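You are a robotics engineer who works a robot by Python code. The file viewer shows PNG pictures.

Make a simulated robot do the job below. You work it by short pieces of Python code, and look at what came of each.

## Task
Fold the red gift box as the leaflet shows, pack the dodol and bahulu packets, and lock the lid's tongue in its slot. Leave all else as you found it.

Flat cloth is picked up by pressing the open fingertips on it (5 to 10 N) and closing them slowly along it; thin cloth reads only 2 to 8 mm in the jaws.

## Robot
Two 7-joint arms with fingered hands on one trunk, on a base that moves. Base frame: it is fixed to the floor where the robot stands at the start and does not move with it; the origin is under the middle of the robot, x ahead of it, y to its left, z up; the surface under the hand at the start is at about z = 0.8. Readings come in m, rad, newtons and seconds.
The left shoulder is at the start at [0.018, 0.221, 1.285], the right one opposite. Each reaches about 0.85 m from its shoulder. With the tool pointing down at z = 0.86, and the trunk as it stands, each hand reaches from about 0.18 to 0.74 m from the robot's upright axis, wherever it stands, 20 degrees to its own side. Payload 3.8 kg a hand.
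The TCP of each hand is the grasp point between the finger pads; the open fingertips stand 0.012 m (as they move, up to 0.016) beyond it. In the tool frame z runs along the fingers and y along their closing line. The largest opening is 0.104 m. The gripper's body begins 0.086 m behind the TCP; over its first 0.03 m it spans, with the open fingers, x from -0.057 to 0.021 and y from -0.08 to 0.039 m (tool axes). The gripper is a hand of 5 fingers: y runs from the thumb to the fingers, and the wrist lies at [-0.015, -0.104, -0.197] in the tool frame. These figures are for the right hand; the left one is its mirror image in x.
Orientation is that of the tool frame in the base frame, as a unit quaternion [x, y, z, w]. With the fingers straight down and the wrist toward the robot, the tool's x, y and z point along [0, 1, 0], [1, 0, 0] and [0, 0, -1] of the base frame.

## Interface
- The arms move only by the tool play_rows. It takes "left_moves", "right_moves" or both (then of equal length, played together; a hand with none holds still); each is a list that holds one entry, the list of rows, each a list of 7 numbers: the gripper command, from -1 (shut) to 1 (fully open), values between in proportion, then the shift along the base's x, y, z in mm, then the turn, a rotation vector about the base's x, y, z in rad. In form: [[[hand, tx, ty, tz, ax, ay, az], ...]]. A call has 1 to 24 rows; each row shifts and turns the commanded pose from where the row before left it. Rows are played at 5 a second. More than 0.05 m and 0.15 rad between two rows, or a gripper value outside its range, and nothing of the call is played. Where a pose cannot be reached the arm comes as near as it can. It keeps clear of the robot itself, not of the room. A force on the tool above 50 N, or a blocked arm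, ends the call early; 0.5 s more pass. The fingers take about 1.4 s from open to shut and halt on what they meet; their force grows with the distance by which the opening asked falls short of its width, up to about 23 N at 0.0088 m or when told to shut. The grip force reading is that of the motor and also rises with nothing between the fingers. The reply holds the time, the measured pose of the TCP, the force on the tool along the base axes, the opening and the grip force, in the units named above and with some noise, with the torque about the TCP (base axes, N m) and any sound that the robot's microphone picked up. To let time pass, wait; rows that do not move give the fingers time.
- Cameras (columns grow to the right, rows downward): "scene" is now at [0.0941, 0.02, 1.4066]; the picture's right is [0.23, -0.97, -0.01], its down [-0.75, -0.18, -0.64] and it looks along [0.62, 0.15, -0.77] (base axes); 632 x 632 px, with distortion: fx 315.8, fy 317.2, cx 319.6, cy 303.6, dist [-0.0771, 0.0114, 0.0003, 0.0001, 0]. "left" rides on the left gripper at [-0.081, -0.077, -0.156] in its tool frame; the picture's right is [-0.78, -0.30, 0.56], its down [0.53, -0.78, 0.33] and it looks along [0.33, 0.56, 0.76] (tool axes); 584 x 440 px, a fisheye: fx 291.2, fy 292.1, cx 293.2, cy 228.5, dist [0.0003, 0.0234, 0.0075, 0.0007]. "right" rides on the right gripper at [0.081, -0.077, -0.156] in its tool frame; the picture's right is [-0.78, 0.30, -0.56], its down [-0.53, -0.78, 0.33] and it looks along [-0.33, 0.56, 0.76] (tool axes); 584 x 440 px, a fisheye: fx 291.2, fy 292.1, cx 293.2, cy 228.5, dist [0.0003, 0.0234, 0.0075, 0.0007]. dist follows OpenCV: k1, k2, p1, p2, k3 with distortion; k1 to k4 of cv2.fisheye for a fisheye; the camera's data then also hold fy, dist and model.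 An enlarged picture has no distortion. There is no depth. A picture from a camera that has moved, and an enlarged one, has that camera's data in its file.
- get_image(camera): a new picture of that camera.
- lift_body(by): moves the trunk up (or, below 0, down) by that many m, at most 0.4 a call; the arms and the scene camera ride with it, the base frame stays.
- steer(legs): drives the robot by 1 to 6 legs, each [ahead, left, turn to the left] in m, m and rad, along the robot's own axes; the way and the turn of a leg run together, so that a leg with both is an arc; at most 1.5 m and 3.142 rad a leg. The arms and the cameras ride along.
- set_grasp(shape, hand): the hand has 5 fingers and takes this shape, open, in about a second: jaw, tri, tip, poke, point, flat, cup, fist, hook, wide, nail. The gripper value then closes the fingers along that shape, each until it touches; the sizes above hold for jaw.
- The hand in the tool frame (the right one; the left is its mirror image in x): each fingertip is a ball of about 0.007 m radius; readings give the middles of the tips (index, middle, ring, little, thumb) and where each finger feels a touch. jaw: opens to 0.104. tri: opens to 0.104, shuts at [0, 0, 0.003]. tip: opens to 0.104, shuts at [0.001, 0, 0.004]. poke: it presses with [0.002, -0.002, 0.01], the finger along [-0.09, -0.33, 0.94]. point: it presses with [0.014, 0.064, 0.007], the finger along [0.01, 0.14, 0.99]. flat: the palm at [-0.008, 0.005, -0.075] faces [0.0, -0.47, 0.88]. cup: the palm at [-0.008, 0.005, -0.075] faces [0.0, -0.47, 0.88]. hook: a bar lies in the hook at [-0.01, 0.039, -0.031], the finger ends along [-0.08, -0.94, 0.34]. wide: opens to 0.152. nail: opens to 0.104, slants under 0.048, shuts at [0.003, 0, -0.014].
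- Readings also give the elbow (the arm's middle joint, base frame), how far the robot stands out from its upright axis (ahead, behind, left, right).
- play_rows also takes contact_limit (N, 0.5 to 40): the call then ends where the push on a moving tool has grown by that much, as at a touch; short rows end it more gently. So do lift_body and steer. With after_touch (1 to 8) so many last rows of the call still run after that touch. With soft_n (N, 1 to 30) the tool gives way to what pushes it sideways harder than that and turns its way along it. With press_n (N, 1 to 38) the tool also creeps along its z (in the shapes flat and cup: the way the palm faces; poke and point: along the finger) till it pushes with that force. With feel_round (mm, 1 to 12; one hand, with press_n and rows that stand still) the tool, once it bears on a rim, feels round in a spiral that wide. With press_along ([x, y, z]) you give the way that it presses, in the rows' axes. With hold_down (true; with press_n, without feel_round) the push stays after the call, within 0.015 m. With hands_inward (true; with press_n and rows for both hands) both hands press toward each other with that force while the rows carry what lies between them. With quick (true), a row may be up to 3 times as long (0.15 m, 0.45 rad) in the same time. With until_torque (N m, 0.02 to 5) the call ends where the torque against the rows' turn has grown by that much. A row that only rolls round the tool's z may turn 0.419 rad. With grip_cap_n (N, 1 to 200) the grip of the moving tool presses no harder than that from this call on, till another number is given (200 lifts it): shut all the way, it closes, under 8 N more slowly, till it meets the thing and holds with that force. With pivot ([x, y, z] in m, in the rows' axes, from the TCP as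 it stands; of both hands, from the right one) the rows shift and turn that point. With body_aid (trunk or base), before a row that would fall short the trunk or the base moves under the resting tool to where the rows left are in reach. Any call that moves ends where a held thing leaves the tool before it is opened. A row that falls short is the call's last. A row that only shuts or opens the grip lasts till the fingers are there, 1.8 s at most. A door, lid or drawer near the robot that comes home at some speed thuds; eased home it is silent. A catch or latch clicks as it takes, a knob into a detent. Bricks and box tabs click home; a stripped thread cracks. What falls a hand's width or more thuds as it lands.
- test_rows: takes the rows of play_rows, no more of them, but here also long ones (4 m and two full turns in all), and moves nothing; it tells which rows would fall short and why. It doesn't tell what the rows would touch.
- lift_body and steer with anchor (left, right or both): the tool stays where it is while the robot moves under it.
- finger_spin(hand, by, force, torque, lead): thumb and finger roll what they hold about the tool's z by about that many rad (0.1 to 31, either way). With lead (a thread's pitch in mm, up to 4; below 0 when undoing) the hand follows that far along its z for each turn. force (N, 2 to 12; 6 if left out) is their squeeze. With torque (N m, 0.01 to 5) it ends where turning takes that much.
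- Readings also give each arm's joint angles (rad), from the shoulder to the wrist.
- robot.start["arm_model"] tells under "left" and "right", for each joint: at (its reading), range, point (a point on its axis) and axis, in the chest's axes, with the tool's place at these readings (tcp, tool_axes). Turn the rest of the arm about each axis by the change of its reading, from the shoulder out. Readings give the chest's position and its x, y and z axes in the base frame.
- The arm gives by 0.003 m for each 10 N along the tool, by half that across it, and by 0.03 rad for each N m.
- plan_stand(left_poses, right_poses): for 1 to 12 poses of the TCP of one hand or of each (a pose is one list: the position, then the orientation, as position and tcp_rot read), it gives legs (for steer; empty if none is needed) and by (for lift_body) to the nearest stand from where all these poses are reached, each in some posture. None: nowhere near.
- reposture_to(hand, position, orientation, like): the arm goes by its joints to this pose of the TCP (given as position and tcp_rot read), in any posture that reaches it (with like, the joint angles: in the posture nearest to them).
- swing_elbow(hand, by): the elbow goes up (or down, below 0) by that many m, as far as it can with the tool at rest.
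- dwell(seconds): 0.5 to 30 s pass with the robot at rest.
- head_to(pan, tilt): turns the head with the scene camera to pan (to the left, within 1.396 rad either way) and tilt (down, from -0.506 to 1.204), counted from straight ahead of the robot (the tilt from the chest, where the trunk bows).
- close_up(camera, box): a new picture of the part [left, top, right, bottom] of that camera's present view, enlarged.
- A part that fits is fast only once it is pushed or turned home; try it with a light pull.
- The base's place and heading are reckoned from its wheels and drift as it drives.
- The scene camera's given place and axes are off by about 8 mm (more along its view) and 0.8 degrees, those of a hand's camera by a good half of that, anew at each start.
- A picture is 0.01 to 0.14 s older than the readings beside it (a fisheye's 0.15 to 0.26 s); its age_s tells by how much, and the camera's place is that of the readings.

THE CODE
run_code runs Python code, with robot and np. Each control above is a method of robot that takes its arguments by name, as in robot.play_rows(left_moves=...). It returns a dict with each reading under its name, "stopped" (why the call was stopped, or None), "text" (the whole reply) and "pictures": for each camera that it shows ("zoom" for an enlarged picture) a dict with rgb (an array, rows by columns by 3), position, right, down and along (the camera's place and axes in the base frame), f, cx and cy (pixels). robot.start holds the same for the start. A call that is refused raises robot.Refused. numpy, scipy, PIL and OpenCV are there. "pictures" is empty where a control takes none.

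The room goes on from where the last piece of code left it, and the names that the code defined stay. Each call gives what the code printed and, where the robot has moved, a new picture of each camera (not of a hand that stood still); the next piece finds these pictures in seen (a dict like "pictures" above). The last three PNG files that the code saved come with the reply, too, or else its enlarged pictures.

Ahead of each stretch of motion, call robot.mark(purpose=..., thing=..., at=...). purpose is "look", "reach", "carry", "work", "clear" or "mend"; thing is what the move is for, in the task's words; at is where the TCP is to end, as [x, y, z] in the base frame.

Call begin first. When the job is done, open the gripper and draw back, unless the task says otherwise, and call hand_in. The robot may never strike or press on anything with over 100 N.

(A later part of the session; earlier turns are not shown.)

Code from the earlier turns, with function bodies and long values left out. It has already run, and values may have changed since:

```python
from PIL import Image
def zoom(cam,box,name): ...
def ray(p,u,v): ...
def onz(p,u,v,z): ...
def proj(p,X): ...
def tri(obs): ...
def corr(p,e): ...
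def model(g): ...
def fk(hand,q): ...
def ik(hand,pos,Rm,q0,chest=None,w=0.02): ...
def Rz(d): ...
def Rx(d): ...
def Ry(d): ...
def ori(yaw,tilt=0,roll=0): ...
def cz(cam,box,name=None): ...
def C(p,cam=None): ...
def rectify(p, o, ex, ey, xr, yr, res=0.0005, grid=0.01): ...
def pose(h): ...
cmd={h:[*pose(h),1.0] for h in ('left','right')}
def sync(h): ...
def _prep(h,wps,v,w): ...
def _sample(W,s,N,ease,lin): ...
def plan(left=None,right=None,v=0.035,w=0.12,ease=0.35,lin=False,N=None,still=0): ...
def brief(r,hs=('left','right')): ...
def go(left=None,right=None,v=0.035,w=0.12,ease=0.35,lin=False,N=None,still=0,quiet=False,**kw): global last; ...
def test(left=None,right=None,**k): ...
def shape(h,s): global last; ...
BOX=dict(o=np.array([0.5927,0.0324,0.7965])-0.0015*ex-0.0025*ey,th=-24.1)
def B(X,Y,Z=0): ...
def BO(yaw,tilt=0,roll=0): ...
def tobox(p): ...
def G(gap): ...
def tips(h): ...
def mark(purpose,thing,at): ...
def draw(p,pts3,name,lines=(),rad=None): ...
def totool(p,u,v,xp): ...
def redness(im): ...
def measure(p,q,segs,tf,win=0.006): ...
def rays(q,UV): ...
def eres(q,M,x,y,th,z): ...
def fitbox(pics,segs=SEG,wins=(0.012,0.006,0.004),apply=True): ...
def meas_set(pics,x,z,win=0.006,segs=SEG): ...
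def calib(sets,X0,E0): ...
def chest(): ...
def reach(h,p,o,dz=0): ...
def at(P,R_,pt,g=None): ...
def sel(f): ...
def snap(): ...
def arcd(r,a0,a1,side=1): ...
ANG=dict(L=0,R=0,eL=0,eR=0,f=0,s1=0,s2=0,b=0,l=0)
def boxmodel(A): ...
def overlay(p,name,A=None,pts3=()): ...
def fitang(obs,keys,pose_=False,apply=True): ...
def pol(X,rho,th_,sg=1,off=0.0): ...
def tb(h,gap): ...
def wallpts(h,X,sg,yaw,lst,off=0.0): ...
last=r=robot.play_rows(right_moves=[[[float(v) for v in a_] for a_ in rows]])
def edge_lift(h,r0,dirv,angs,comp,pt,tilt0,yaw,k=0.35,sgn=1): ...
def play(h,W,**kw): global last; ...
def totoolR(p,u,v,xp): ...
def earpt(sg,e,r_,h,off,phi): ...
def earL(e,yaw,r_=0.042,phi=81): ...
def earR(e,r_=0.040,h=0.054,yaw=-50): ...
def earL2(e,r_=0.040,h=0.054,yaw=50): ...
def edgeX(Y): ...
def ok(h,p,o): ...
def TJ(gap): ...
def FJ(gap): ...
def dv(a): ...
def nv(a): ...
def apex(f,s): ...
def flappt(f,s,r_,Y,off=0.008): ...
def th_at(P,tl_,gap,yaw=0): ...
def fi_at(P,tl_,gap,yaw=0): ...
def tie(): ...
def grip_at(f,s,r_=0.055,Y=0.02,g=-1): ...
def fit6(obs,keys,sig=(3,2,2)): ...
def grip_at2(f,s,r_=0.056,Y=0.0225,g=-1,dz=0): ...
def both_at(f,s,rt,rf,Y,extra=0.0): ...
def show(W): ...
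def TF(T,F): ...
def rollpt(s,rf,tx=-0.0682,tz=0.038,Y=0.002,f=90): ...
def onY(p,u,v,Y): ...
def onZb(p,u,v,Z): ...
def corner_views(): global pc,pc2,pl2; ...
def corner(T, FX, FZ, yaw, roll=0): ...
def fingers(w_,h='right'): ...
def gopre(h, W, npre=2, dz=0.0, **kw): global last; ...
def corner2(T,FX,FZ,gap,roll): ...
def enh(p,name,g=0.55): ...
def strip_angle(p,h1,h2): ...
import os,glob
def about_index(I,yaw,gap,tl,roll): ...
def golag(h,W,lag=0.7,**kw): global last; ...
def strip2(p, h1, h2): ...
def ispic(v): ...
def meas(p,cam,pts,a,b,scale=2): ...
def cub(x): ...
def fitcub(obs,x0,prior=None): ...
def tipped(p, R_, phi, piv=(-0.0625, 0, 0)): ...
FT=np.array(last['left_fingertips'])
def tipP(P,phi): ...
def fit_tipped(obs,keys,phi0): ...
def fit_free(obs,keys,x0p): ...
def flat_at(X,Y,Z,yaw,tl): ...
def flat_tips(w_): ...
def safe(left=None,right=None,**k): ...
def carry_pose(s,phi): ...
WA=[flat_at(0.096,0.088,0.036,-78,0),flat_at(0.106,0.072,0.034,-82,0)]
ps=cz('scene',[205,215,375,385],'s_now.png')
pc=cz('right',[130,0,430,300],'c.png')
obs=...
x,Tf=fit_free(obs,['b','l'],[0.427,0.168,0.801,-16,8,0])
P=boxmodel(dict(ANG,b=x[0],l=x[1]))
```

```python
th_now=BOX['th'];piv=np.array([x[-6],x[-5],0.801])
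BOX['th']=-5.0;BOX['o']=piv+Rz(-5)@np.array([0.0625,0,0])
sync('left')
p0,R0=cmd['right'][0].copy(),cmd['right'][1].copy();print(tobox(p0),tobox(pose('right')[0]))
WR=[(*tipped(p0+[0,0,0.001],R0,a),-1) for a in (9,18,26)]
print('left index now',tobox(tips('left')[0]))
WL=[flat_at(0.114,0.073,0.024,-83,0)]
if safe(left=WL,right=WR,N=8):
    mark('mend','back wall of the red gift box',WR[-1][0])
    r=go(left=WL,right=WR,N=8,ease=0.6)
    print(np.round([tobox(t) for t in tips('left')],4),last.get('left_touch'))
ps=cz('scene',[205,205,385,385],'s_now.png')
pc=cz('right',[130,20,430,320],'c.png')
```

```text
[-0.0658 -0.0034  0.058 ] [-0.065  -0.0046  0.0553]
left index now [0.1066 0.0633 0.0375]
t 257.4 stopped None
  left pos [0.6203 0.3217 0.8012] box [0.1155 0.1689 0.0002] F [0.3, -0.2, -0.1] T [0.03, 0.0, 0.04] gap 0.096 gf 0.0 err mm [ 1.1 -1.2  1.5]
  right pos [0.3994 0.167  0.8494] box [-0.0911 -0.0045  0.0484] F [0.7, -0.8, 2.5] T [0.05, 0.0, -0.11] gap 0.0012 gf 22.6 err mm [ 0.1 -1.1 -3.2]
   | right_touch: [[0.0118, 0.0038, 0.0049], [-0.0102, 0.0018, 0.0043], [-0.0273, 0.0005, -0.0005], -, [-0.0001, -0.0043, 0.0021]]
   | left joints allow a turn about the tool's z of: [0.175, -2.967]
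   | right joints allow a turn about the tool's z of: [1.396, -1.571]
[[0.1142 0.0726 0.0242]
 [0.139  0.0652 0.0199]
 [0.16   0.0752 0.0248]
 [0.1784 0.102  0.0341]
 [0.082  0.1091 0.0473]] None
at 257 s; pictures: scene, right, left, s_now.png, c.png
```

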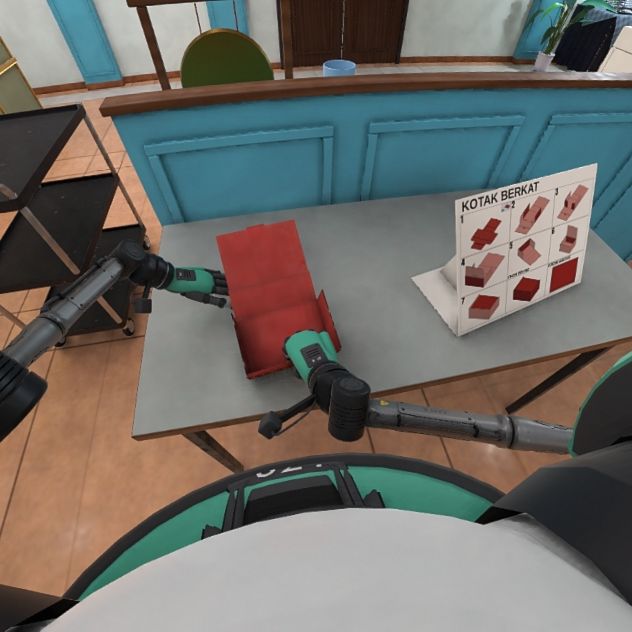

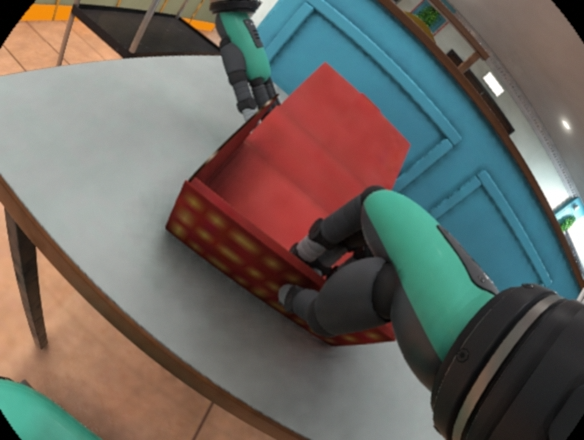

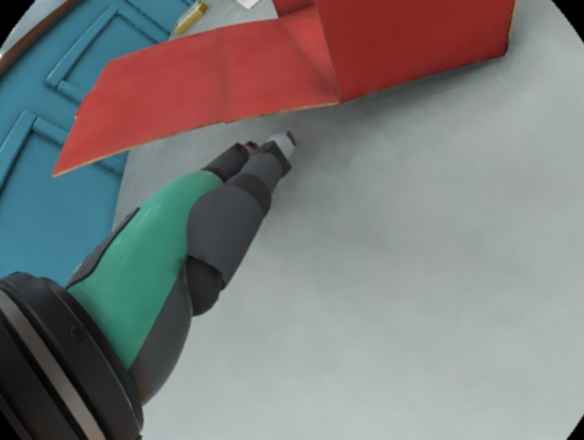

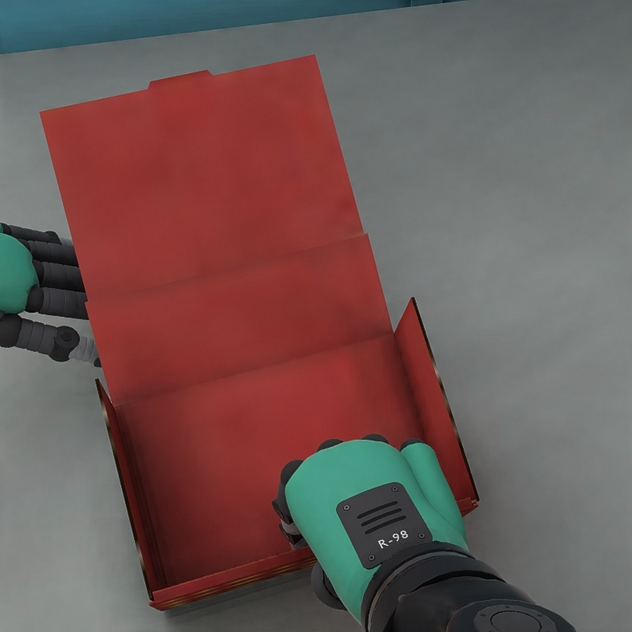

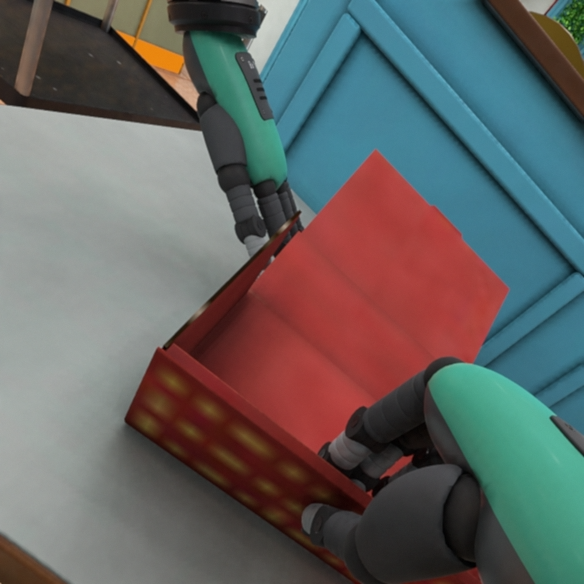

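```python
ANG.update(b=5,l=0)
obs=[(ps,{'ftL':(149,605),'ftR':(478,505),'tbL':(97,380),'tbR':(413,298),'bbL':(114,404),'bbR':(394,335),'btL':(85,302),'btR':(367,233),'lidL':(40,113),'lidR':(315,54)},1),
     (pc,{'bfL':(124,421),'ftL':(158,348),'tbL':(299,211),'bbL':(249,291),'lidL':(376,150),'lidR':(510,289)},1)]
x,Tf=fit_free(obs,['b','l'],[0.427,0.168,0.801,0,25,0])
P=boxmodel(dict(ANG,b=x[0],l=x[1]))
BOX['th']=x[-3];BOX['o'][:2]=(x[-6:-3]+Rz(x[-3])@[0.0625,0,0])[:2];PHI=x[-2];print(BOX)
print({k:tobox(Tf(P[k])).round(3).tolist() for k in ('bfL','bfR','bbL','bbR','btL')})
for h in ('left','right'): print(np.round([tobox(t) for t in tips(h)],4))
print((Rz(-BOX['th'])@pose('right')[1]).round(2))
```

```text
{'b': np.float64(12.0), 'l': np.float64(-1.7)} [ 0.4235  0.1701  0.7927 -2.1536 22.486  -0.2309] res [4.2 1.5 2.7 1.6 2.9 2.5 4.6 3.8 6.8 6.4 3.5 2.9 4.2 5.4 8.9 9.6]
{'o': array([0.4859, 0.1677, 0.801 ]), 'th': np.float64(-2.1536141346520803)}
{'bfL': [-0.062, 0.091, -0.007], 'bfR': [-0.062, -0.091, -0.006], 'bbL': [0.052, 0.091, 0.04], 'bbR': [0.052, -0.091, 0.041], 'btL': [0.107, 0.091, 0.078]}
[[0.1225 0.0628 0.0242]
 [0.1468 0.0542 0.0199]
 [0.1683 0.0631 0.0248]
 [0.1881 0.089  0.0341]
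 [0.0921 0.1008 0.0473]]
[[-0.0787  0.0081  0.047 ]
 [-0.0764 -0.0139  0.0475]
 [-0.0788 -0.0302  0.0498]
 [-0.0815 -0.0453  0.0621]
 [-0.094  -0.0056  0.0427]]
[[-0.11  0.94  0.31]
 [ 0.99  0.1   0.04]
 [ 0.01  0.32 -0.95]]
at 257 s; pictures: none, as the robot has not moved
```

```python
ps_=cz('scene',[205,205,385,385],'s_now.png')
pc_=cz('right',[130,20,430,320],'c.png')
print(np.array(ps_['position'])-ps['position'],np.array(pc_['position'])-pc['position'],np.abs(ps_['rgb'].astype(int)-ps['rgb']).mean(),np.abs(pc_['rgb'].astype(int)-pc['rgb']).mean())
x1,T1=fit_free(obs[:1],['b'],[0.427,0.168,0.801,0,25,0])
x2,T2=fit_free(obs[1:],['b'],[0.427,0.168,0.801,0,25,0])
```

```text
[0. 0. 0.] [0. 0. 0.] 0.8079459421567057 10.57884531181585
{'b': np.float64(11.4)} [ 0.4197  0.1714  0.7985 -1.2376 23.0082 -0.0075] res [1.2 0.6 0.6 0.4 2.  1.3 0.5 0.5 0.5 0.8]
{'b': np.float64(12.8)} [ 0.414   0.1686  0.7976 -3.4274 19.9336 -0.0009] res [1.6 0.5 0.7 1.3 0.8 1.1]
at 257 s; pictures: s_now.png, c.png
```

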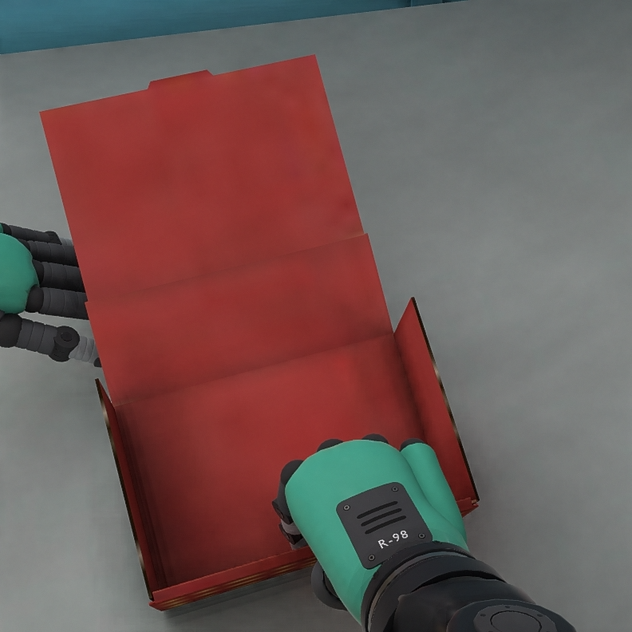

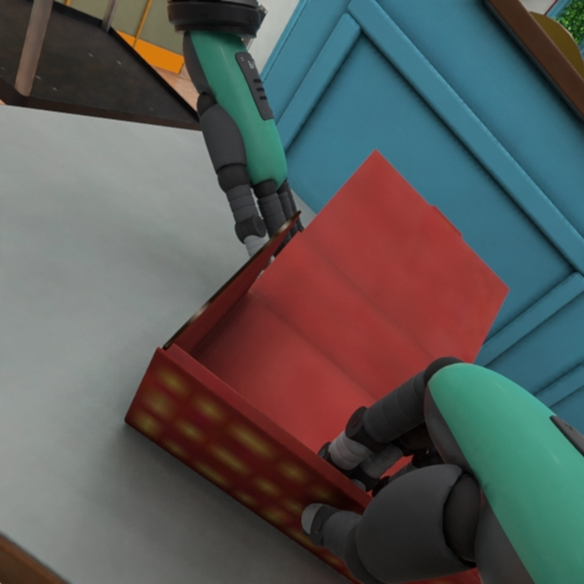

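```python
BOX['th']=-1.3;BOX['o']=np.array([0.419,0.171,0.801])+Rz(-1.3)@np.array([0.0625,0,0])
sync('left');sync('right')
tl=np.array([tobox(t) for t in tips('left')]);print(tl.round(4))
WL=[flat_at(0.119,0.070,0.021,-85,0)]
p0,R0=cmd['right'][0].copy(),cmd['right'][1].copy();q=tobox(p0);print(q)
ph0=np.degrees(np.arctan2(-(q[0]+0.0600),q[2]));print('phi by hand',ph0)
WR=[(tipped(p0,R0,-(ph0+0.5)*s)[0],tipped(p0,R0,-22*s)[1],-1) for s in (0.33,0.66,1)]
print(tobox(WR[-1][0]))
if safe(left=WL) and safe(right=WR):
    mark('work','back wall of the red gift box',WR[-1][0])
    r=go(left=WL,N=2,ease=0,quiet=True)
    r=go(right=WR,N=9,ease=0.6,press_n=15,hold_down=True,still=1)
    print(np.round([tobox(t) for t in tips('left')],4),last.get('left_touch'),last['left_contact_force'])
ps=cz('scene',[205,205,385,385],'s_now.png')
pc=cz('right',[130,0,450,320],'c.png')
```

```text
[[0.1279 0.0592 0.0242]
 [0.1521 0.0502 0.0199]
 [0.1738 0.0588 0.0248]
 [0.1939 0.0844 0.0341]
 [0.0981 0.0977 0.0473]]
[-0.082  -0.0044  0.0484]
phi by hand 24.448080930830738
[-0.0598 -0.0044  0.0521]
t 260.9 stopped None
  right pos [0.4223 0.168  0.8493] box [-0.0591 -0.0029  0.0483] F [-5.2, -1.1, 12.9] T [0.01, -0.08, -0.05] gap 0.0022 gf 22.7 err mm [0. 0. 0.]
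   | left_touch: [-, -, -, -, [-0.0469, 0.0555, -0.0518]]
   | right_still pressing with: 15
   | right_touch: [[0.0082, 0.0017, 0.0044], [-0.0111, 0.0007, 0.0041], [-0.027, 0.0006, 0.0004], -, [0.0004, -0.0062, 0.0017]]
   | right joints allow a turn about the tool's z of: [1.396, -3.84]
[[0.1179 0.0722 0.0192]
 [0.1424 0.0642 0.0147]
 [0.1637 0.0737 0.0195]
 [0.1822 0.1006 0.0273]
 [0.0878 0.1092 0.0423]] [None, None, None, None, [-0.0469, 0.0555, -0.0518]] [1.1, 0.6, -1.6]
at 261 s; pictures: scene, right, left, s_now.png, c.png
```

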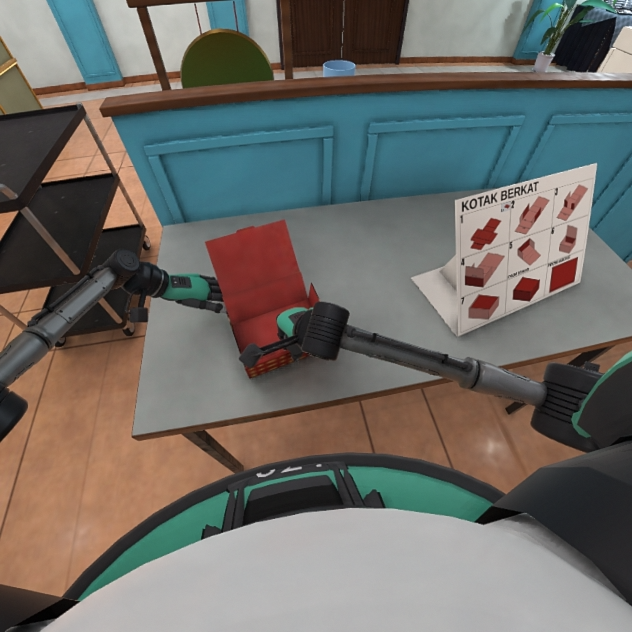

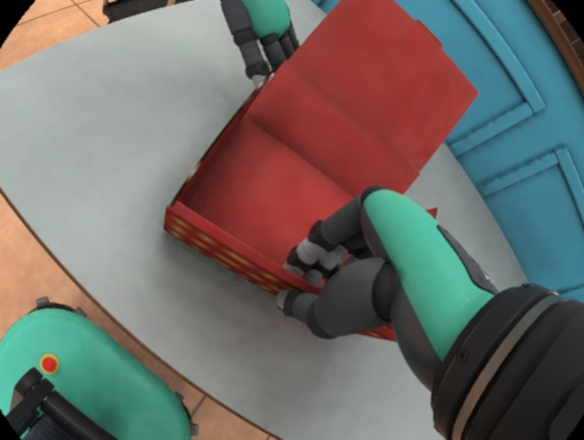

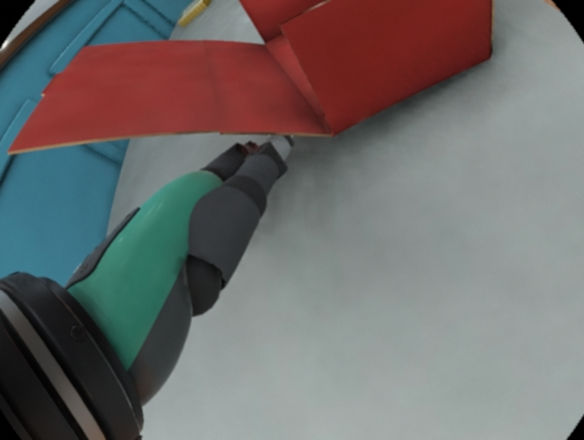

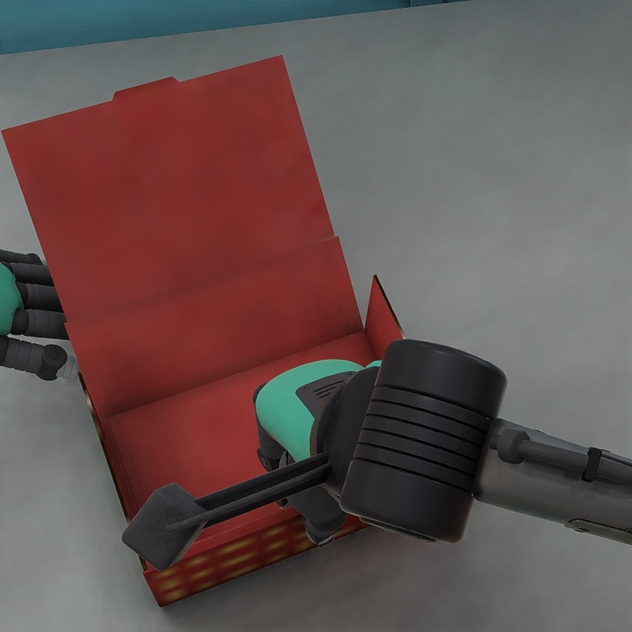

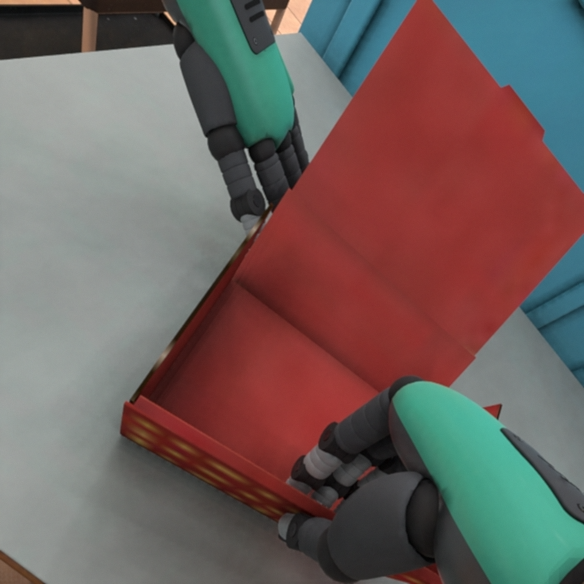

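```python
pl2=cz('left',[240,105,320,185],'l2.png')
ANG.update(b=30,l=0)
obs=[(ps,{'bfL':(161,606),'ftL':(141,574),'tbL':(79,373),'tbR':(375,275),'bbL':(105,418),'bbR':(364,329),'btL':(65,323),'btR':(338,236),'lidL':(2,130),'lidR':(283,55)},1)]
x,Tf=fit_free(obs,['b'],[0.427,0.168,0.801,4,8,0])
P=boxmodel(dict(ANG,b=x[0]))
BOX['th']=x[-3];BOX['o'][:2]=(x[-6:-3]+Rz(x[-3])@[0.0625,0,0])[:2];PHI=x[-2];print(BOX)
print({k:tobox(Tf(P[k])).round(3).tolist() for k in ('bfL','bfR','bbL','bbR','btL')})
for h in ('left','right'): print(np.round([tobox(t) for t in tips(h)],4))
print((Rz(-BOX['th'])@pose('right')[1]).round(2))
```

```text
{'b': np.float64(37.3)} [ 0.4299  0.1726  0.7966  3.5332 12.2681 -0.8227] res [2.6 1.1 0.6 0.9 3.  2.  0.6 1.1 0.7 0.7]
{'o': array([0.4923, 0.1765, 0.801 ]), 'th': np.float64(3.5331875339987318)}
{'bfL': [-0.062, 0.091, -0.004], 'bfR': [-0.062, -0.091, -0.002], 'bbL': [0.059, 0.091, 0.022], 'bbR': [0.058, -0.091, 0.024], 'btL': [0.103, 0.092, 0.073]}
[[0.1123 0.0558 0.0192]
 [0.1361 0.0457 0.0147]
 [0.1582 0.0534 0.0195]
 [0.1788 0.0787 0.0273]
 [0.0854 0.0952 0.0423]]
[[-0.0648  0.0048  0.0448]
 [-0.064  -0.0147  0.0455]
 [-0.0643 -0.0314  0.0483]
 [-0.0646 -0.0462  0.0594]
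 [-0.0818 -0.0043  0.0458]]
[[-0.01  1.   -0.05]
 [ 1.    0.01  0.04]
 [ 0.04 -0.05 -1.  ]]
at 261 s; pictures: l2.png
```

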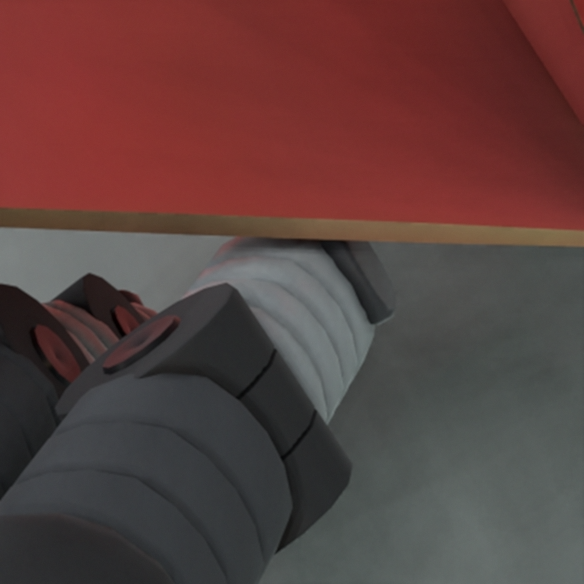

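```python
TH=FT[4].copy()
def thumb_at(X,Y,Z,yaw,tl,roll=0): return at(B(X,Y,Z),BO(yaw,tl,roll),TH,1.0)
sync('left')
WL=[thumb_at(0.102,0.086,0.042,-89,0),thumb_at(0.112,0.075,0.043,-89,0),thumb_at(0.102,0.073,0.055,-89,1),thumb_at(0.084,0.068,0.063,-89,5)]
for w_ in WL: print(flat_tips(w_).round(3).tolist())
if safe(left=WL):
    mark('work','back wall of the red gift box',WL[-1][0])
    r=go(left=WL,N=10,ease=0.5,still=1)
    print(np.round([tobox(t) for t in tips('left')],4),last.get('left_touch'),last['right_contact_force'])
ps=cz('scene',[195,205,385,395],'s_now.png')
pl=cz('left',[100,0,500,260],'l_now.png')
```

```text
[[0.131, 0.046, 0.02], [0.154, 0.037, 0.014], [0.176, 0.045, 0.019], [0.197, 0.071, 0.028], [0.102, 0.086, 0.042]]
[[0.141, 0.035, 0.021], [0.164, 0.026, 0.015], [0.186, 0.034, 0.02], [0.207, 0.06, 0.029], [0.112, 0.075, 0.043]]
[[0.13, 0.033, 0.032], [0.154, 0.024, 0.026], [0.176, 0.032, 0.031], [0.197, 0.058, 0.041], [0.102, 0.073, 0.055]]
[[0.112, 0.03, 0.038], [0.136, 0.021, 0.031], [0.158, 0.029, 0.037], [0.179, 0.054, 0.048], [0.084, 0.068, 0.063]]
t 263.7 stopped None
  left pos [0.6076 0.3111 0.8219] box [0.1234 0.1273 0.0209] F [1.5, 0.1, -1.0] T [0.0, 0.04, 0.07] gap 0.096 gf 0.1 err mm [ 0.6 -1.  -0. ]
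   | left_touch: [-, -, -, -, [-0.0467, 0.0556, -0.0522]]
   | right_still pressing with: 15
   | right_touch: [[0.0061, 0.0025, 0.0037], [-0.0115, 0.0014, 0.0042], [-0.0271, 0.0011, -0.0005], -, [-0.001, -0.0048, 0.0022]]
   | left joints allow a turn about the tool's z of: [0.349, -2.967]
[[0.1131 0.0298 0.0367]
 [0.137  0.0205 0.0314]
 [0.159  0.028  0.037 ]
 [0.1803 0.0515 0.0487]
 [0.0854 0.065  0.0622]] [None, None, None, None, [-0.0467, 0.0556, -0.0522]] [-2.4, 0.4, 15.1]
at 264 s; pictures: scene, left, s_now.png, l_now.png
```

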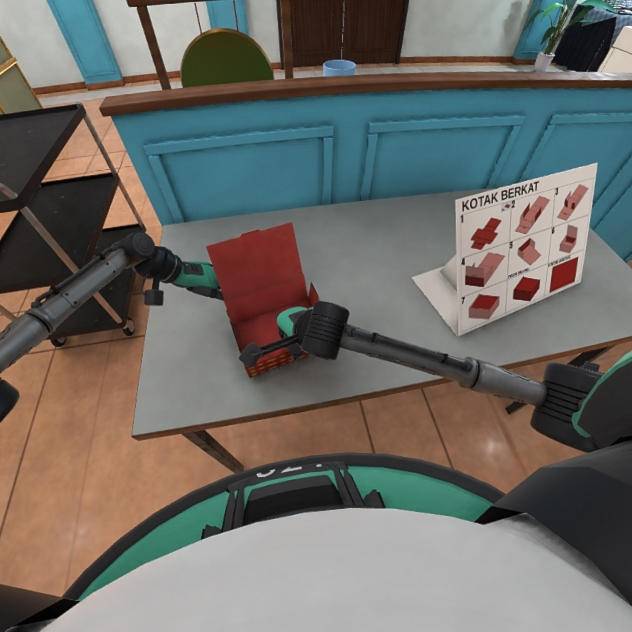

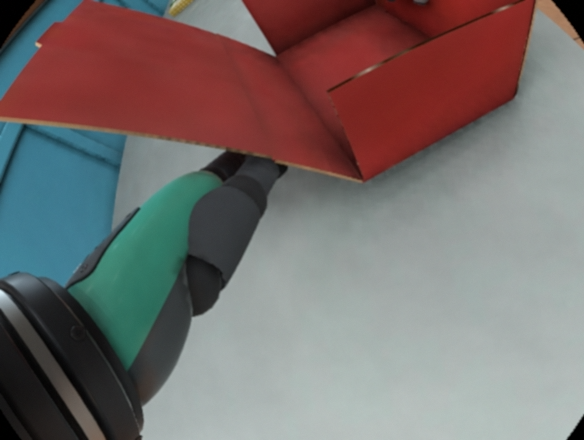

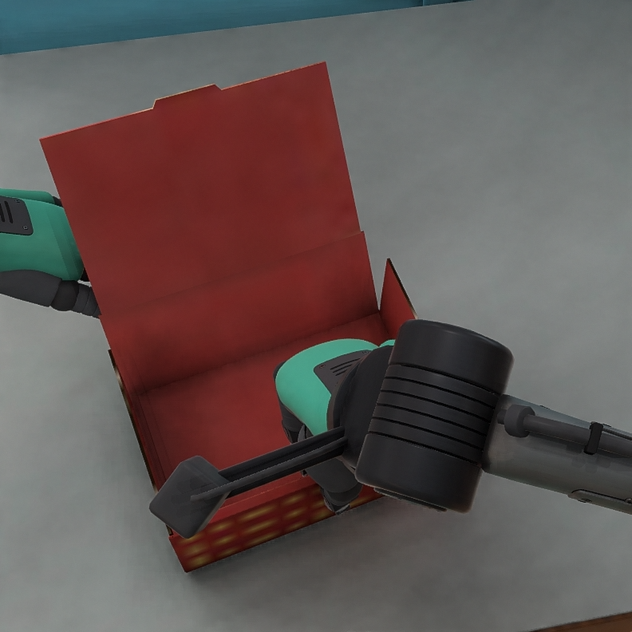

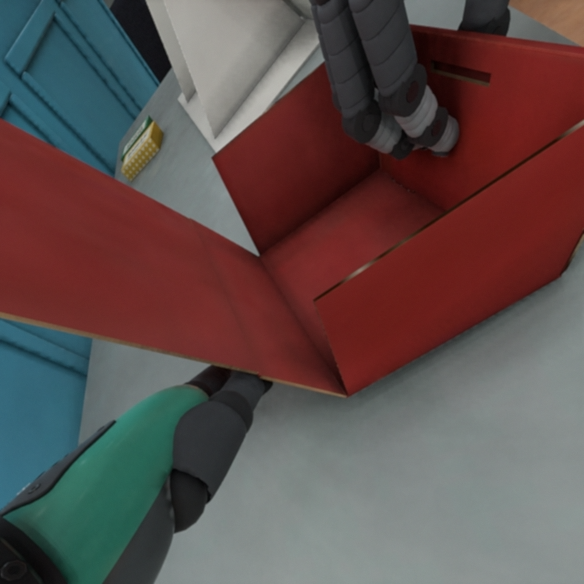

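```python
ANG.update(b=55,l=0)
obs=[(ps,{'bfL':(186,573),'ftL':(168,536),'tbL':(109,352),'tbR':(388,258),'bbR':(379,312),'btL':(99,318),'btR':(364,230),'lidL':(40,138),'lidR':(325,61)},1),
     (pl,{'bbL':(347,396),'tbL':(314,300),'btL':(262,378),'bbR':(261,255),'tbR':(213,158),'btR':(192,217),'bfL':(565,274)},0.6)]
x,Tf=fit_free(obs,['b','l'],[0.427,0.168,0.801,4,8,0])
P=boxmodel(dict(ANG,b=x[0],l=x[1]))
BOX['th']=x[-3];BOX['o'][:2]=(x[-6:-3]+Rz(x[-3])@[0.0625,0,0])[:2];PHI=x[-2];print(BOX)
print({k:tobox(Tf(P[k])).round(3).tolist() for k in ('bfL','bfR','bbL','bbR','btL','tbL','lidL')})
for h in ('left','right'): print(np.round([tobox(t) for t in tips(h)],4))
```

```text
{'b': np.float64(57.5), 'l': np.float64(-0.9)} [ 0.4269  0.173   0.8007  3.8574  9.5525 -0.0353] res [1.5 0.5 0.6 1.5 3.  0.9 1.6 1.4 0.6 1.7 0.5 1.9 1.5 1.2 1.7 3.5]
{'o': array([0.4893, 0.1772, 0.801 ]), 'th': np.float64(3.8573674835447)}
{'bfL': [-0.062, 0.091, 0.001], 'bfR': [-0.062, -0.091, 0.001], 'bbL': [0.06, 0.091, 0.021], 'bbR': [0.06, -0.091, 0.022], 'btL': [0.086, 0.091, 0.084], 'tbL': [0.047, 0.091, 0.096], 'lidL': [0.135, 0.088, 0.193]}
[[0.1163 0.0282 0.0367]
 [0.1401 0.0188 0.0314]
 [0.1621 0.0262 0.037 ]
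 [0.1836 0.0496 0.0487]
 [0.0887 0.0636 0.0622]]
[[-0.0591  0.0025  0.0455]
 [-0.0576 -0.0145  0.0453]
 [-0.0586 -0.031   0.0482]
 [-0.0589 -0.0458  0.0594]
 [-0.075  -0.0049  0.0461]]
at 264 s; pictures: none, as the robot has not moved
```

```python
def tt(X,Y,Z,tl,phi=8):
    q=tipP(np.array([X,Y,Z]),phi);return thumb_at(*q,-89,tl)
WL=[tt(0.085,0.062,0.052,9),tt(0.070,0.056,0.058,14),tt(0.050,0.052,0.059,17),tt(0.035,0.050,0.056,18)]
for w_ in WL: print(flat_tips(w_).round(3).tolist())
if safe(left=WL):
    mark('work','back wall of the red gift box',WL[-1][0])
    r=go(left=WL,N=13,ease=0.4,contact_limit=4)
    print(np.round([tobox(t) for t in tips('left')],4),last.get('left_touch'),last['right_contact_force'])
ps=cz('scene',[195,205,385,395],'s_now.png')
pl=cz('left',[100,0,540,300],'l_now.png')
```

```text
[[0.105, 0.026, 0.044], [0.129, 0.018, 0.037], [0.15, 0.025, 0.043], [0.171, 0.049, 0.056], [0.076, 0.062, 0.072]]
[[0.089, 0.022, 0.045], [0.113, 0.015, 0.037], [0.135, 0.021, 0.043], [0.155, 0.044, 0.059], [0.061, 0.056, 0.076]]
[[0.069, 0.02, 0.041], [0.093, 0.013, 0.033], [0.115, 0.019, 0.04], [0.135, 0.041, 0.056], [0.041, 0.052, 0.074]]
[[0.055, 0.019, 0.036], [0.078, 0.012, 0.027], [0.1, 0.018, 0.034], [0.121, 0.04, 0.051], [0.026, 0.05, 0.069]]
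t 266.2 stopped stopped in row 9 (left hand): the force on the tool changed by as much as was asked; the commanded pose now lies on the row's line, as far along as the tool got
  left pos [0.5809 0.3046 0.8459] box [0.1    0.121  0.0449] F [4.1, 0.3, 1.6] T [-0.06, 0.15, 0.24] gap 0.096 gf 0.1 err mm [0. 0. 0.]
   | left_touch: [-, -, -, -, [-0.0456, 0.0597, -0.0392]]
   | right_still pressing with: 15
   | right_touch: [[0.0061, 0.002, 0.0045], [-0.0114, 0.0016, 0.0048], [-0.0282, 0.0002, 0.0004], -, [-0.0024, -0.0048, 0.0016]]
   | left joints allow a turn about the tool's z of: [0.698, -2.967]
   | stopped in row 9 (left hand): the force on the tool changed by as much as was asked; the commanded pose now lies on the row's line, as far along as the tool got
[[0.0899 0.0222 0.0439]
 [0.1138 0.014  0.037 ]
 [0.1358 0.0205 0.0436]
 [0.1565 0.0402 0.0602]
 [0.0625 0.0529 0.0754]] [None, None, None, None, [-0.0456, 0.0597, -0.0392]] [-3.1, 0.7, 14.9]
at 266 s; pictures: scene, left, s_now.png, l_now.png
```

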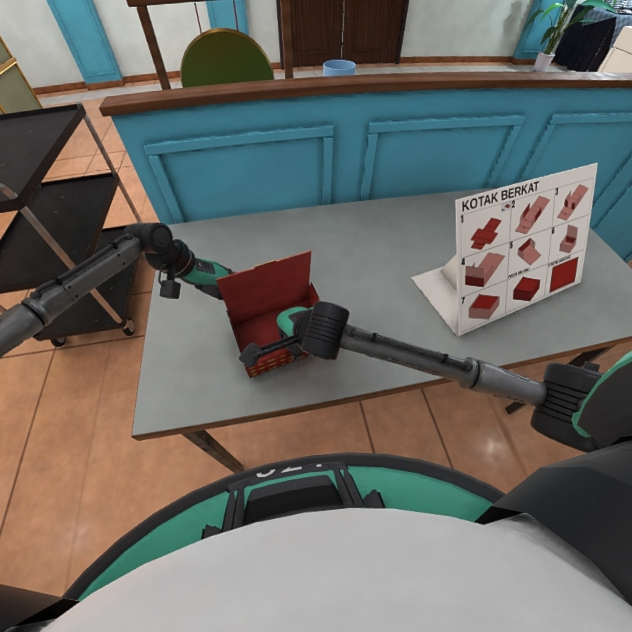

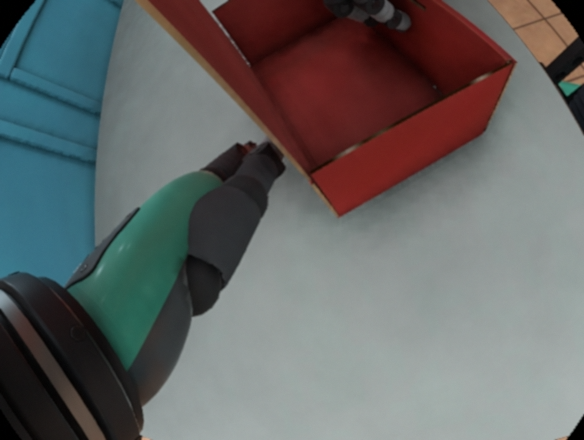

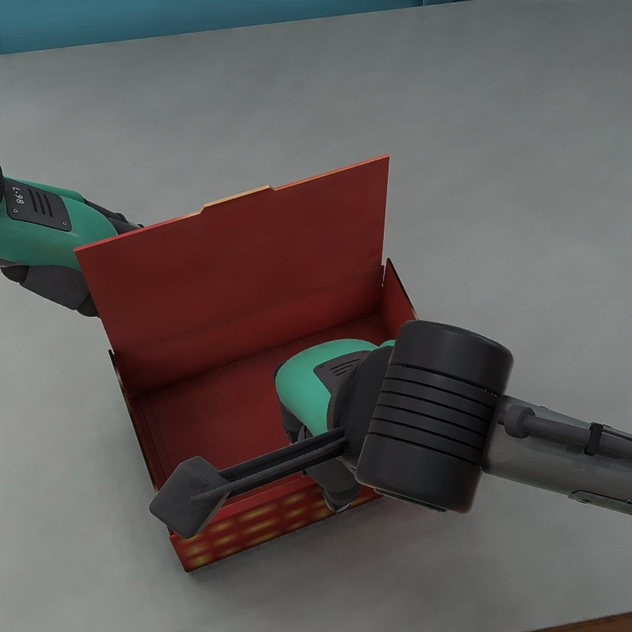

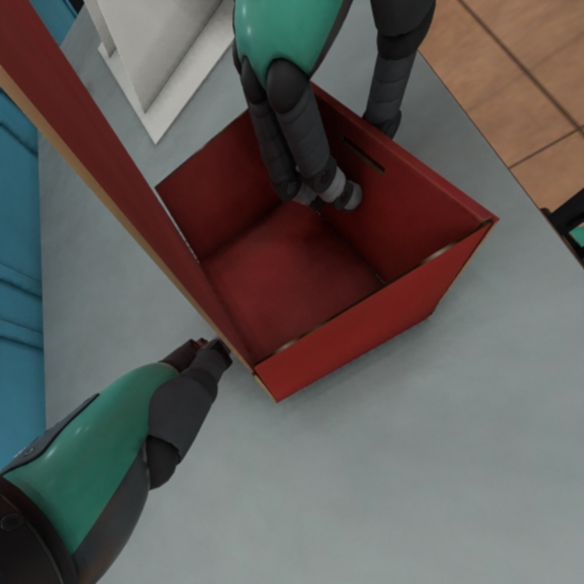

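```python
pl2=cz('left',[280,145,360,225],'l2.png')
pl3=cz('left',[200,0,280,80],'l3.png')
pb=cz('scene',[295,272,335,312],'b.png')
```

```text
at 266 s; pictures: l2.png, l3.png, b.png
```

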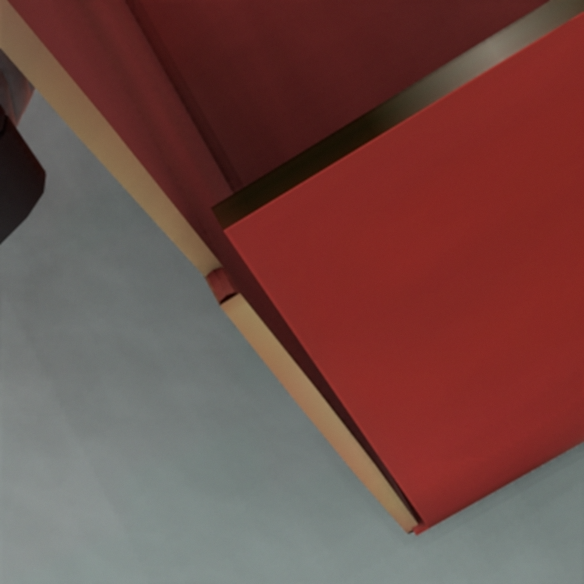

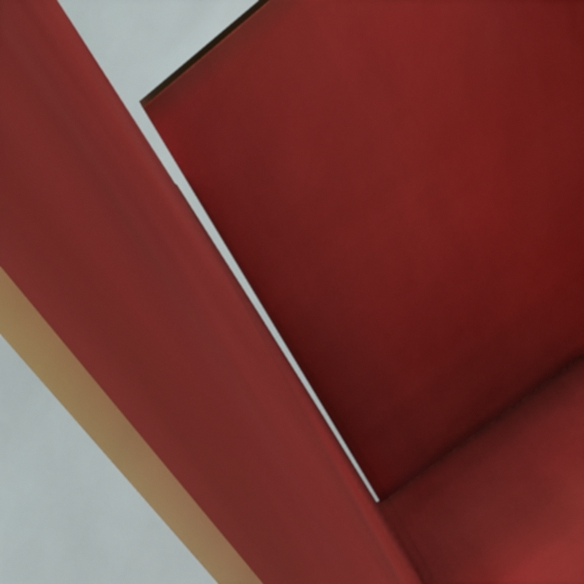

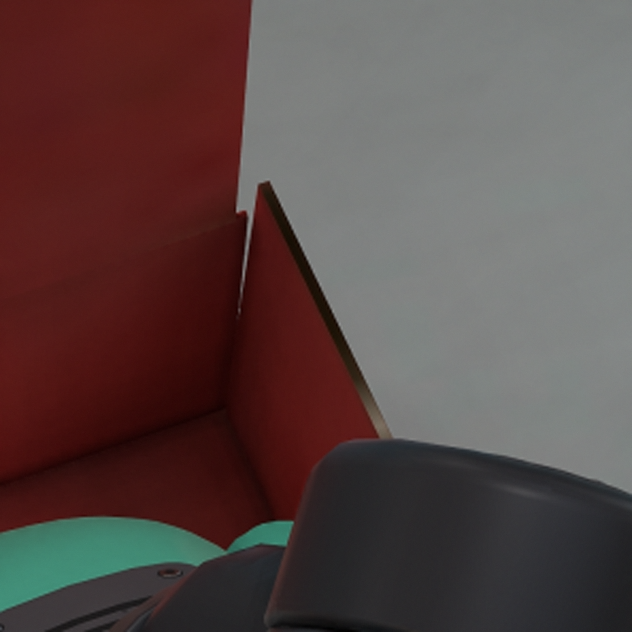

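```python
sync('left')
WL=[tt(0.086,0.062,0.052,8,6),thumb_at(0.108,0.072,0.050,-84,0),thumb_at(0.132,0.090,0.042,-78,-3),thumb_at(0.135,0.125,0.042,-72,-3),thumb_at(0.10,0.19,0.06,-66,0)]
for w_ in WL: print(flat_tips(w_).round(3).tolist())
if safe(left=WL,v=0.018):
    mark('clear','back wall of the red gift box',WL[-1][0])
    r=go(left=WL,v=0.018,ease=0.5)
    print(np.round([tobox(t) for t in tips('left')],4),last.get('left_touch'),last['right_contact_force'])
ps=cz('scene',[195,205,385,395],'s_now.png')
pc=cz('right',[330,0,490,160],'c.png')
```

```text
[[0.108, 0.025, 0.04], [0.132, 0.017, 0.033], [0.154, 0.024, 0.039], [0.174, 0.049, 0.051], [0.08, 0.062, 0.067]]
[[0.14, 0.035, 0.028], [0.164, 0.028, 0.022], [0.186, 0.037, 0.027], [0.204, 0.065, 0.036], [0.108, 0.072, 0.05]]
[[0.168, 0.055, 0.022], [0.193, 0.05, 0.017], [0.213, 0.063, 0.021], [0.228, 0.092, 0.029], [0.132, 0.09, 0.042]]
[[0.174, 0.094, 0.022], [0.2, 0.092, 0.017], [0.218, 0.106, 0.021], [0.23, 0.137, 0.029], [0.135, 0.125, 0.042]]
[[0.142, 0.164, 0.038], [0.167, 0.165, 0.032], [0.184, 0.181, 0.037], [0.193, 0.213, 0.046], [0.1, 0.19, 0.06]]
t 270.1 stopped None
  left pos [0.5854 0.4403 0.8133] box [0.1136 0.2561 0.0123] F [0.1, 0.2, -0.1] T [0.01, 0.03, 0.02] gap 0.096 gf 0.0 err mm [-0.1 -1.1 -0.6]
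   | right_still pressing with: 15
   | right_touch: [[0.0053, 0.0022, 0.0038], [-0.0119, 0.0022, 0.0054], [-0.0278, 0.002, -0.0017], [-0.0429, -0.0001, -0.0112], [-0.0038, -0.0048, 0.0023]]
   | left joints allow a turn about the tool's z of: [1.047, -3.491]
[[0.1412 0.1637 0.036 ]
 [0.167  0.164  0.0315]
 [0.1842 0.1798 0.0364]
 [0.1949 0.208  0.0478]
 [0.0988 0.1879 0.0588]] None [-0.4, 1.5, 13.9]
at 270 s; pictures: scene, left, s_now.png, c.png
```

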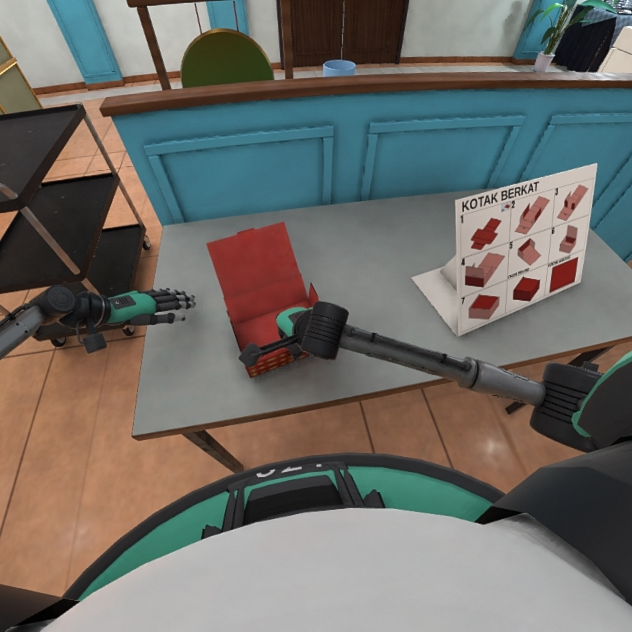

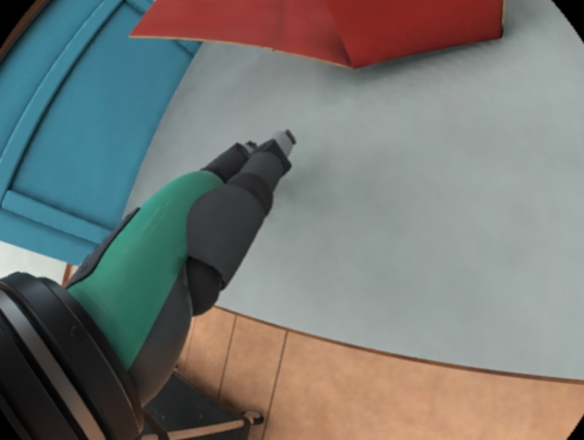

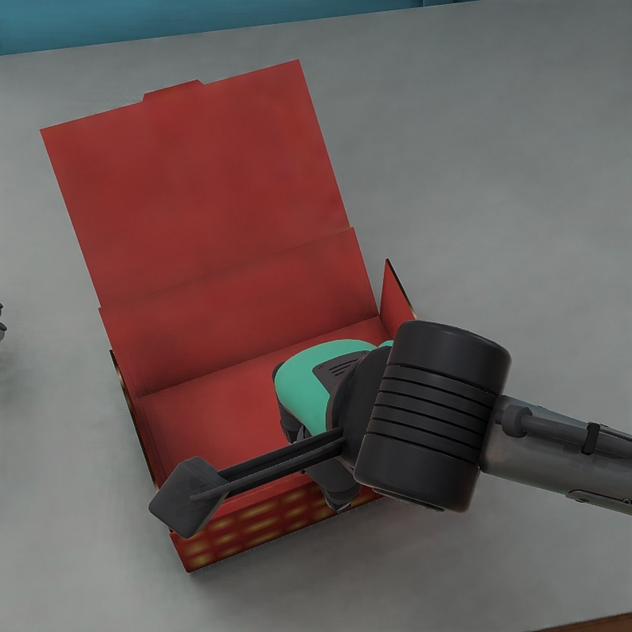

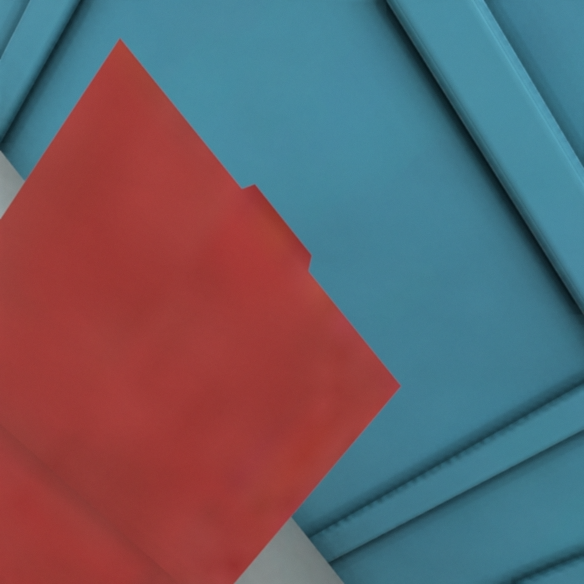

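```python
sync('right');q=tobox(cmd['right'][0]);print(q)
cmd['right'][0]=cmd['right'][0]+np.array([0,0,-0.005])
W0=[(B(q[0]+0.008,q[1],q[2]+0.004),BO(0,3),G(0.010))]
WR=[(B(-0.060,q[1],0.062),BO(0,2),G(0.03)),(B(-0.062,-0.006,0.115),BO(0,0),G(0.04)),(B(-0.10,-0.07,0.16),BO(0,0),G(0.07))]
if safe(right=W0+WR):
    mark('clear','red gift box',WR[-1][0])
    r=go(right=W0,N=3,ease=0,quiet=True)
    r=go(right=WR,v=0.025,ease=0.5)
ps=cz('scene',[195,205,385,395],'s_now.png')
r=shape('left','jaw')
mark('look','dodol and bahulu packets',pose('right')[0])
last=robot.head_to(pan=-1.15,tilt=0.72)
print(last['text'][-400:])
```

```text
[-0.0653 -0.0027  0.0471]
t 273.4 stopped None
  right pos [0.3928 0.0981 0.9606] box [-0.1016 -0.0724  0.1596] F [-0.2, -0.1, 1.1] T [-0.01, 0.01, 0.01] gap 0.0664 gf 0.1 err mm [-1.4 -2.5 -0.4]
   | right joints allow a turn about the tool's z of: [0.698, -4.189]
ght_joint angles: [0.41, 0.806, -0.869, 2.37, 0.332, -1.461, 0.904]
right_elbow: [0.1056, -0.1831, 1.0897]
trunk travel left (down, up): [-0.355, 0.101]
robot x, y, heading: [0.0512, 0.243, -0.158]
stands out: [0.574, 0.343, 0.507, 0.484]
chest position: [0.0314, 0.2486, 1.2845]
chest axes: [[0.9877, -0.1539, -0.0286], [0.154, 0.9881, 0.0], [0.0283, -0.0044, 0.9996]]
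head pan, tilt: [-1.15, 0.721]
at 276 s; pictures: scene, right, left, s_now.png
```

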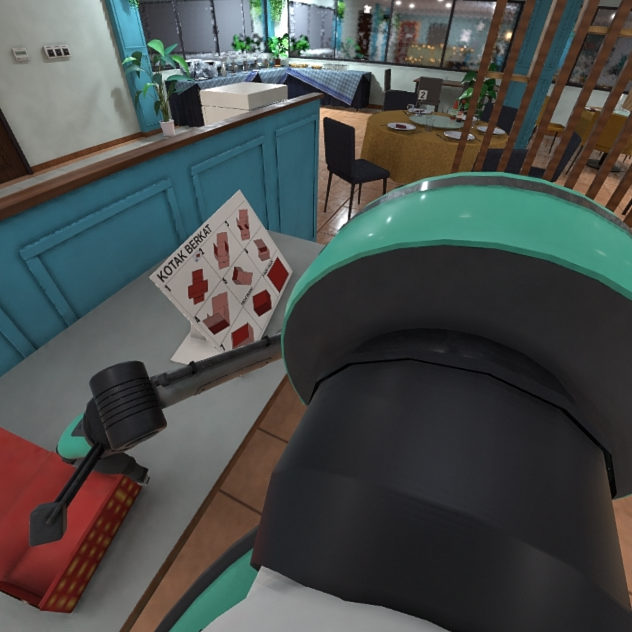

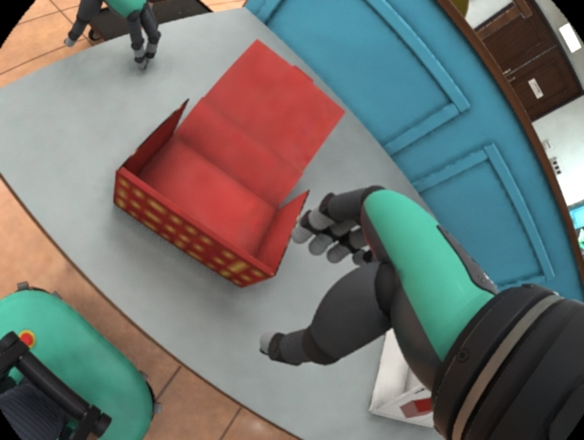

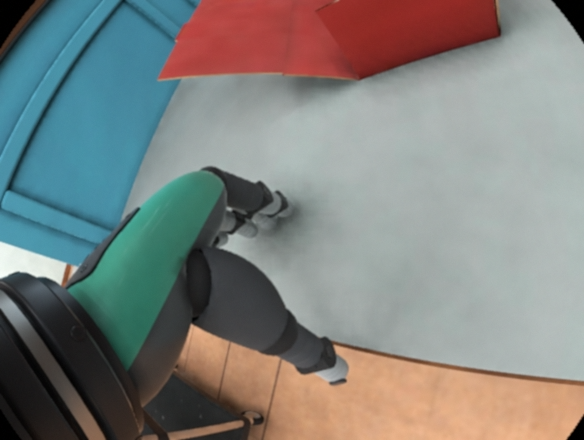

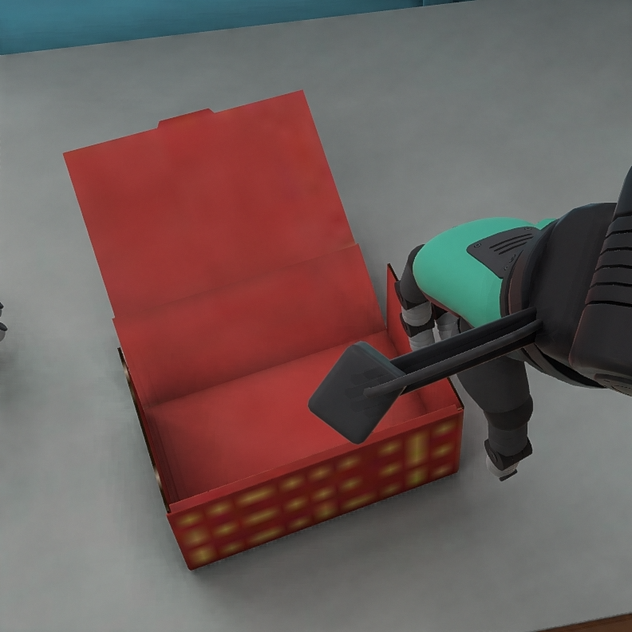

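```python
print(last['left_contact_force'],last.get('left_touch'),np.round([tobox(t) for t in tips('left')],3)[:,2])
ANG.update(b=35,l=0,f=89)
obs=[(ps,{'bfL':(191,571),'bfR':(458,472),'ftL':(168,514),'ftR':(463,406),'tbL':(120,349),'tbR':(389,264),'bbL':(148,406),'bbR':(387,330),'btL':(112,319),'btR':(358,244),'lidL':(63,154),'lidR':(302,90)})]
fitang(obs,['b','l','L','R','f'],pose_=True,apply=True);print(BOX)
BOXW=dict(o=BOX['o'].copy(),th=BOX['th'])
sc_right=seen['scene'] if 'scene' in seen else None
fs=sorted(os.listdir('pics'));print(len(fs),fs[-6:])
im=Image.open('pics/'+[f for f in fs if 'left' in f][-1]);print(im.info)
```

```text
[0.1, 0.1, 0.3] None [0.008 0.007 0.011 0.029 0.01 ]
{'b': np.float64(31.5), 'l': np.float64(2.1), 'L': np.float64(90.5), 'R': np.float64(89.1), 'f': np.float64(89.1)} [0.4894 0.1719 2.8939] res mm [2.3 2.4 1.  0.9 0.5 0.1 5.1 1.4 0.6 0.7 0.4 1.1]
{'o': array([0.4894, 0.1719, 0.801 ]), 'th': np.float64(2.8938968968596375)}
1138 ['573_left.json', '573_left.png', '573_right.json', '573_right.png', '573_scene.json', '573_scene.png']
{}
at 276 s; pictures: none, as the robot has not moved
```

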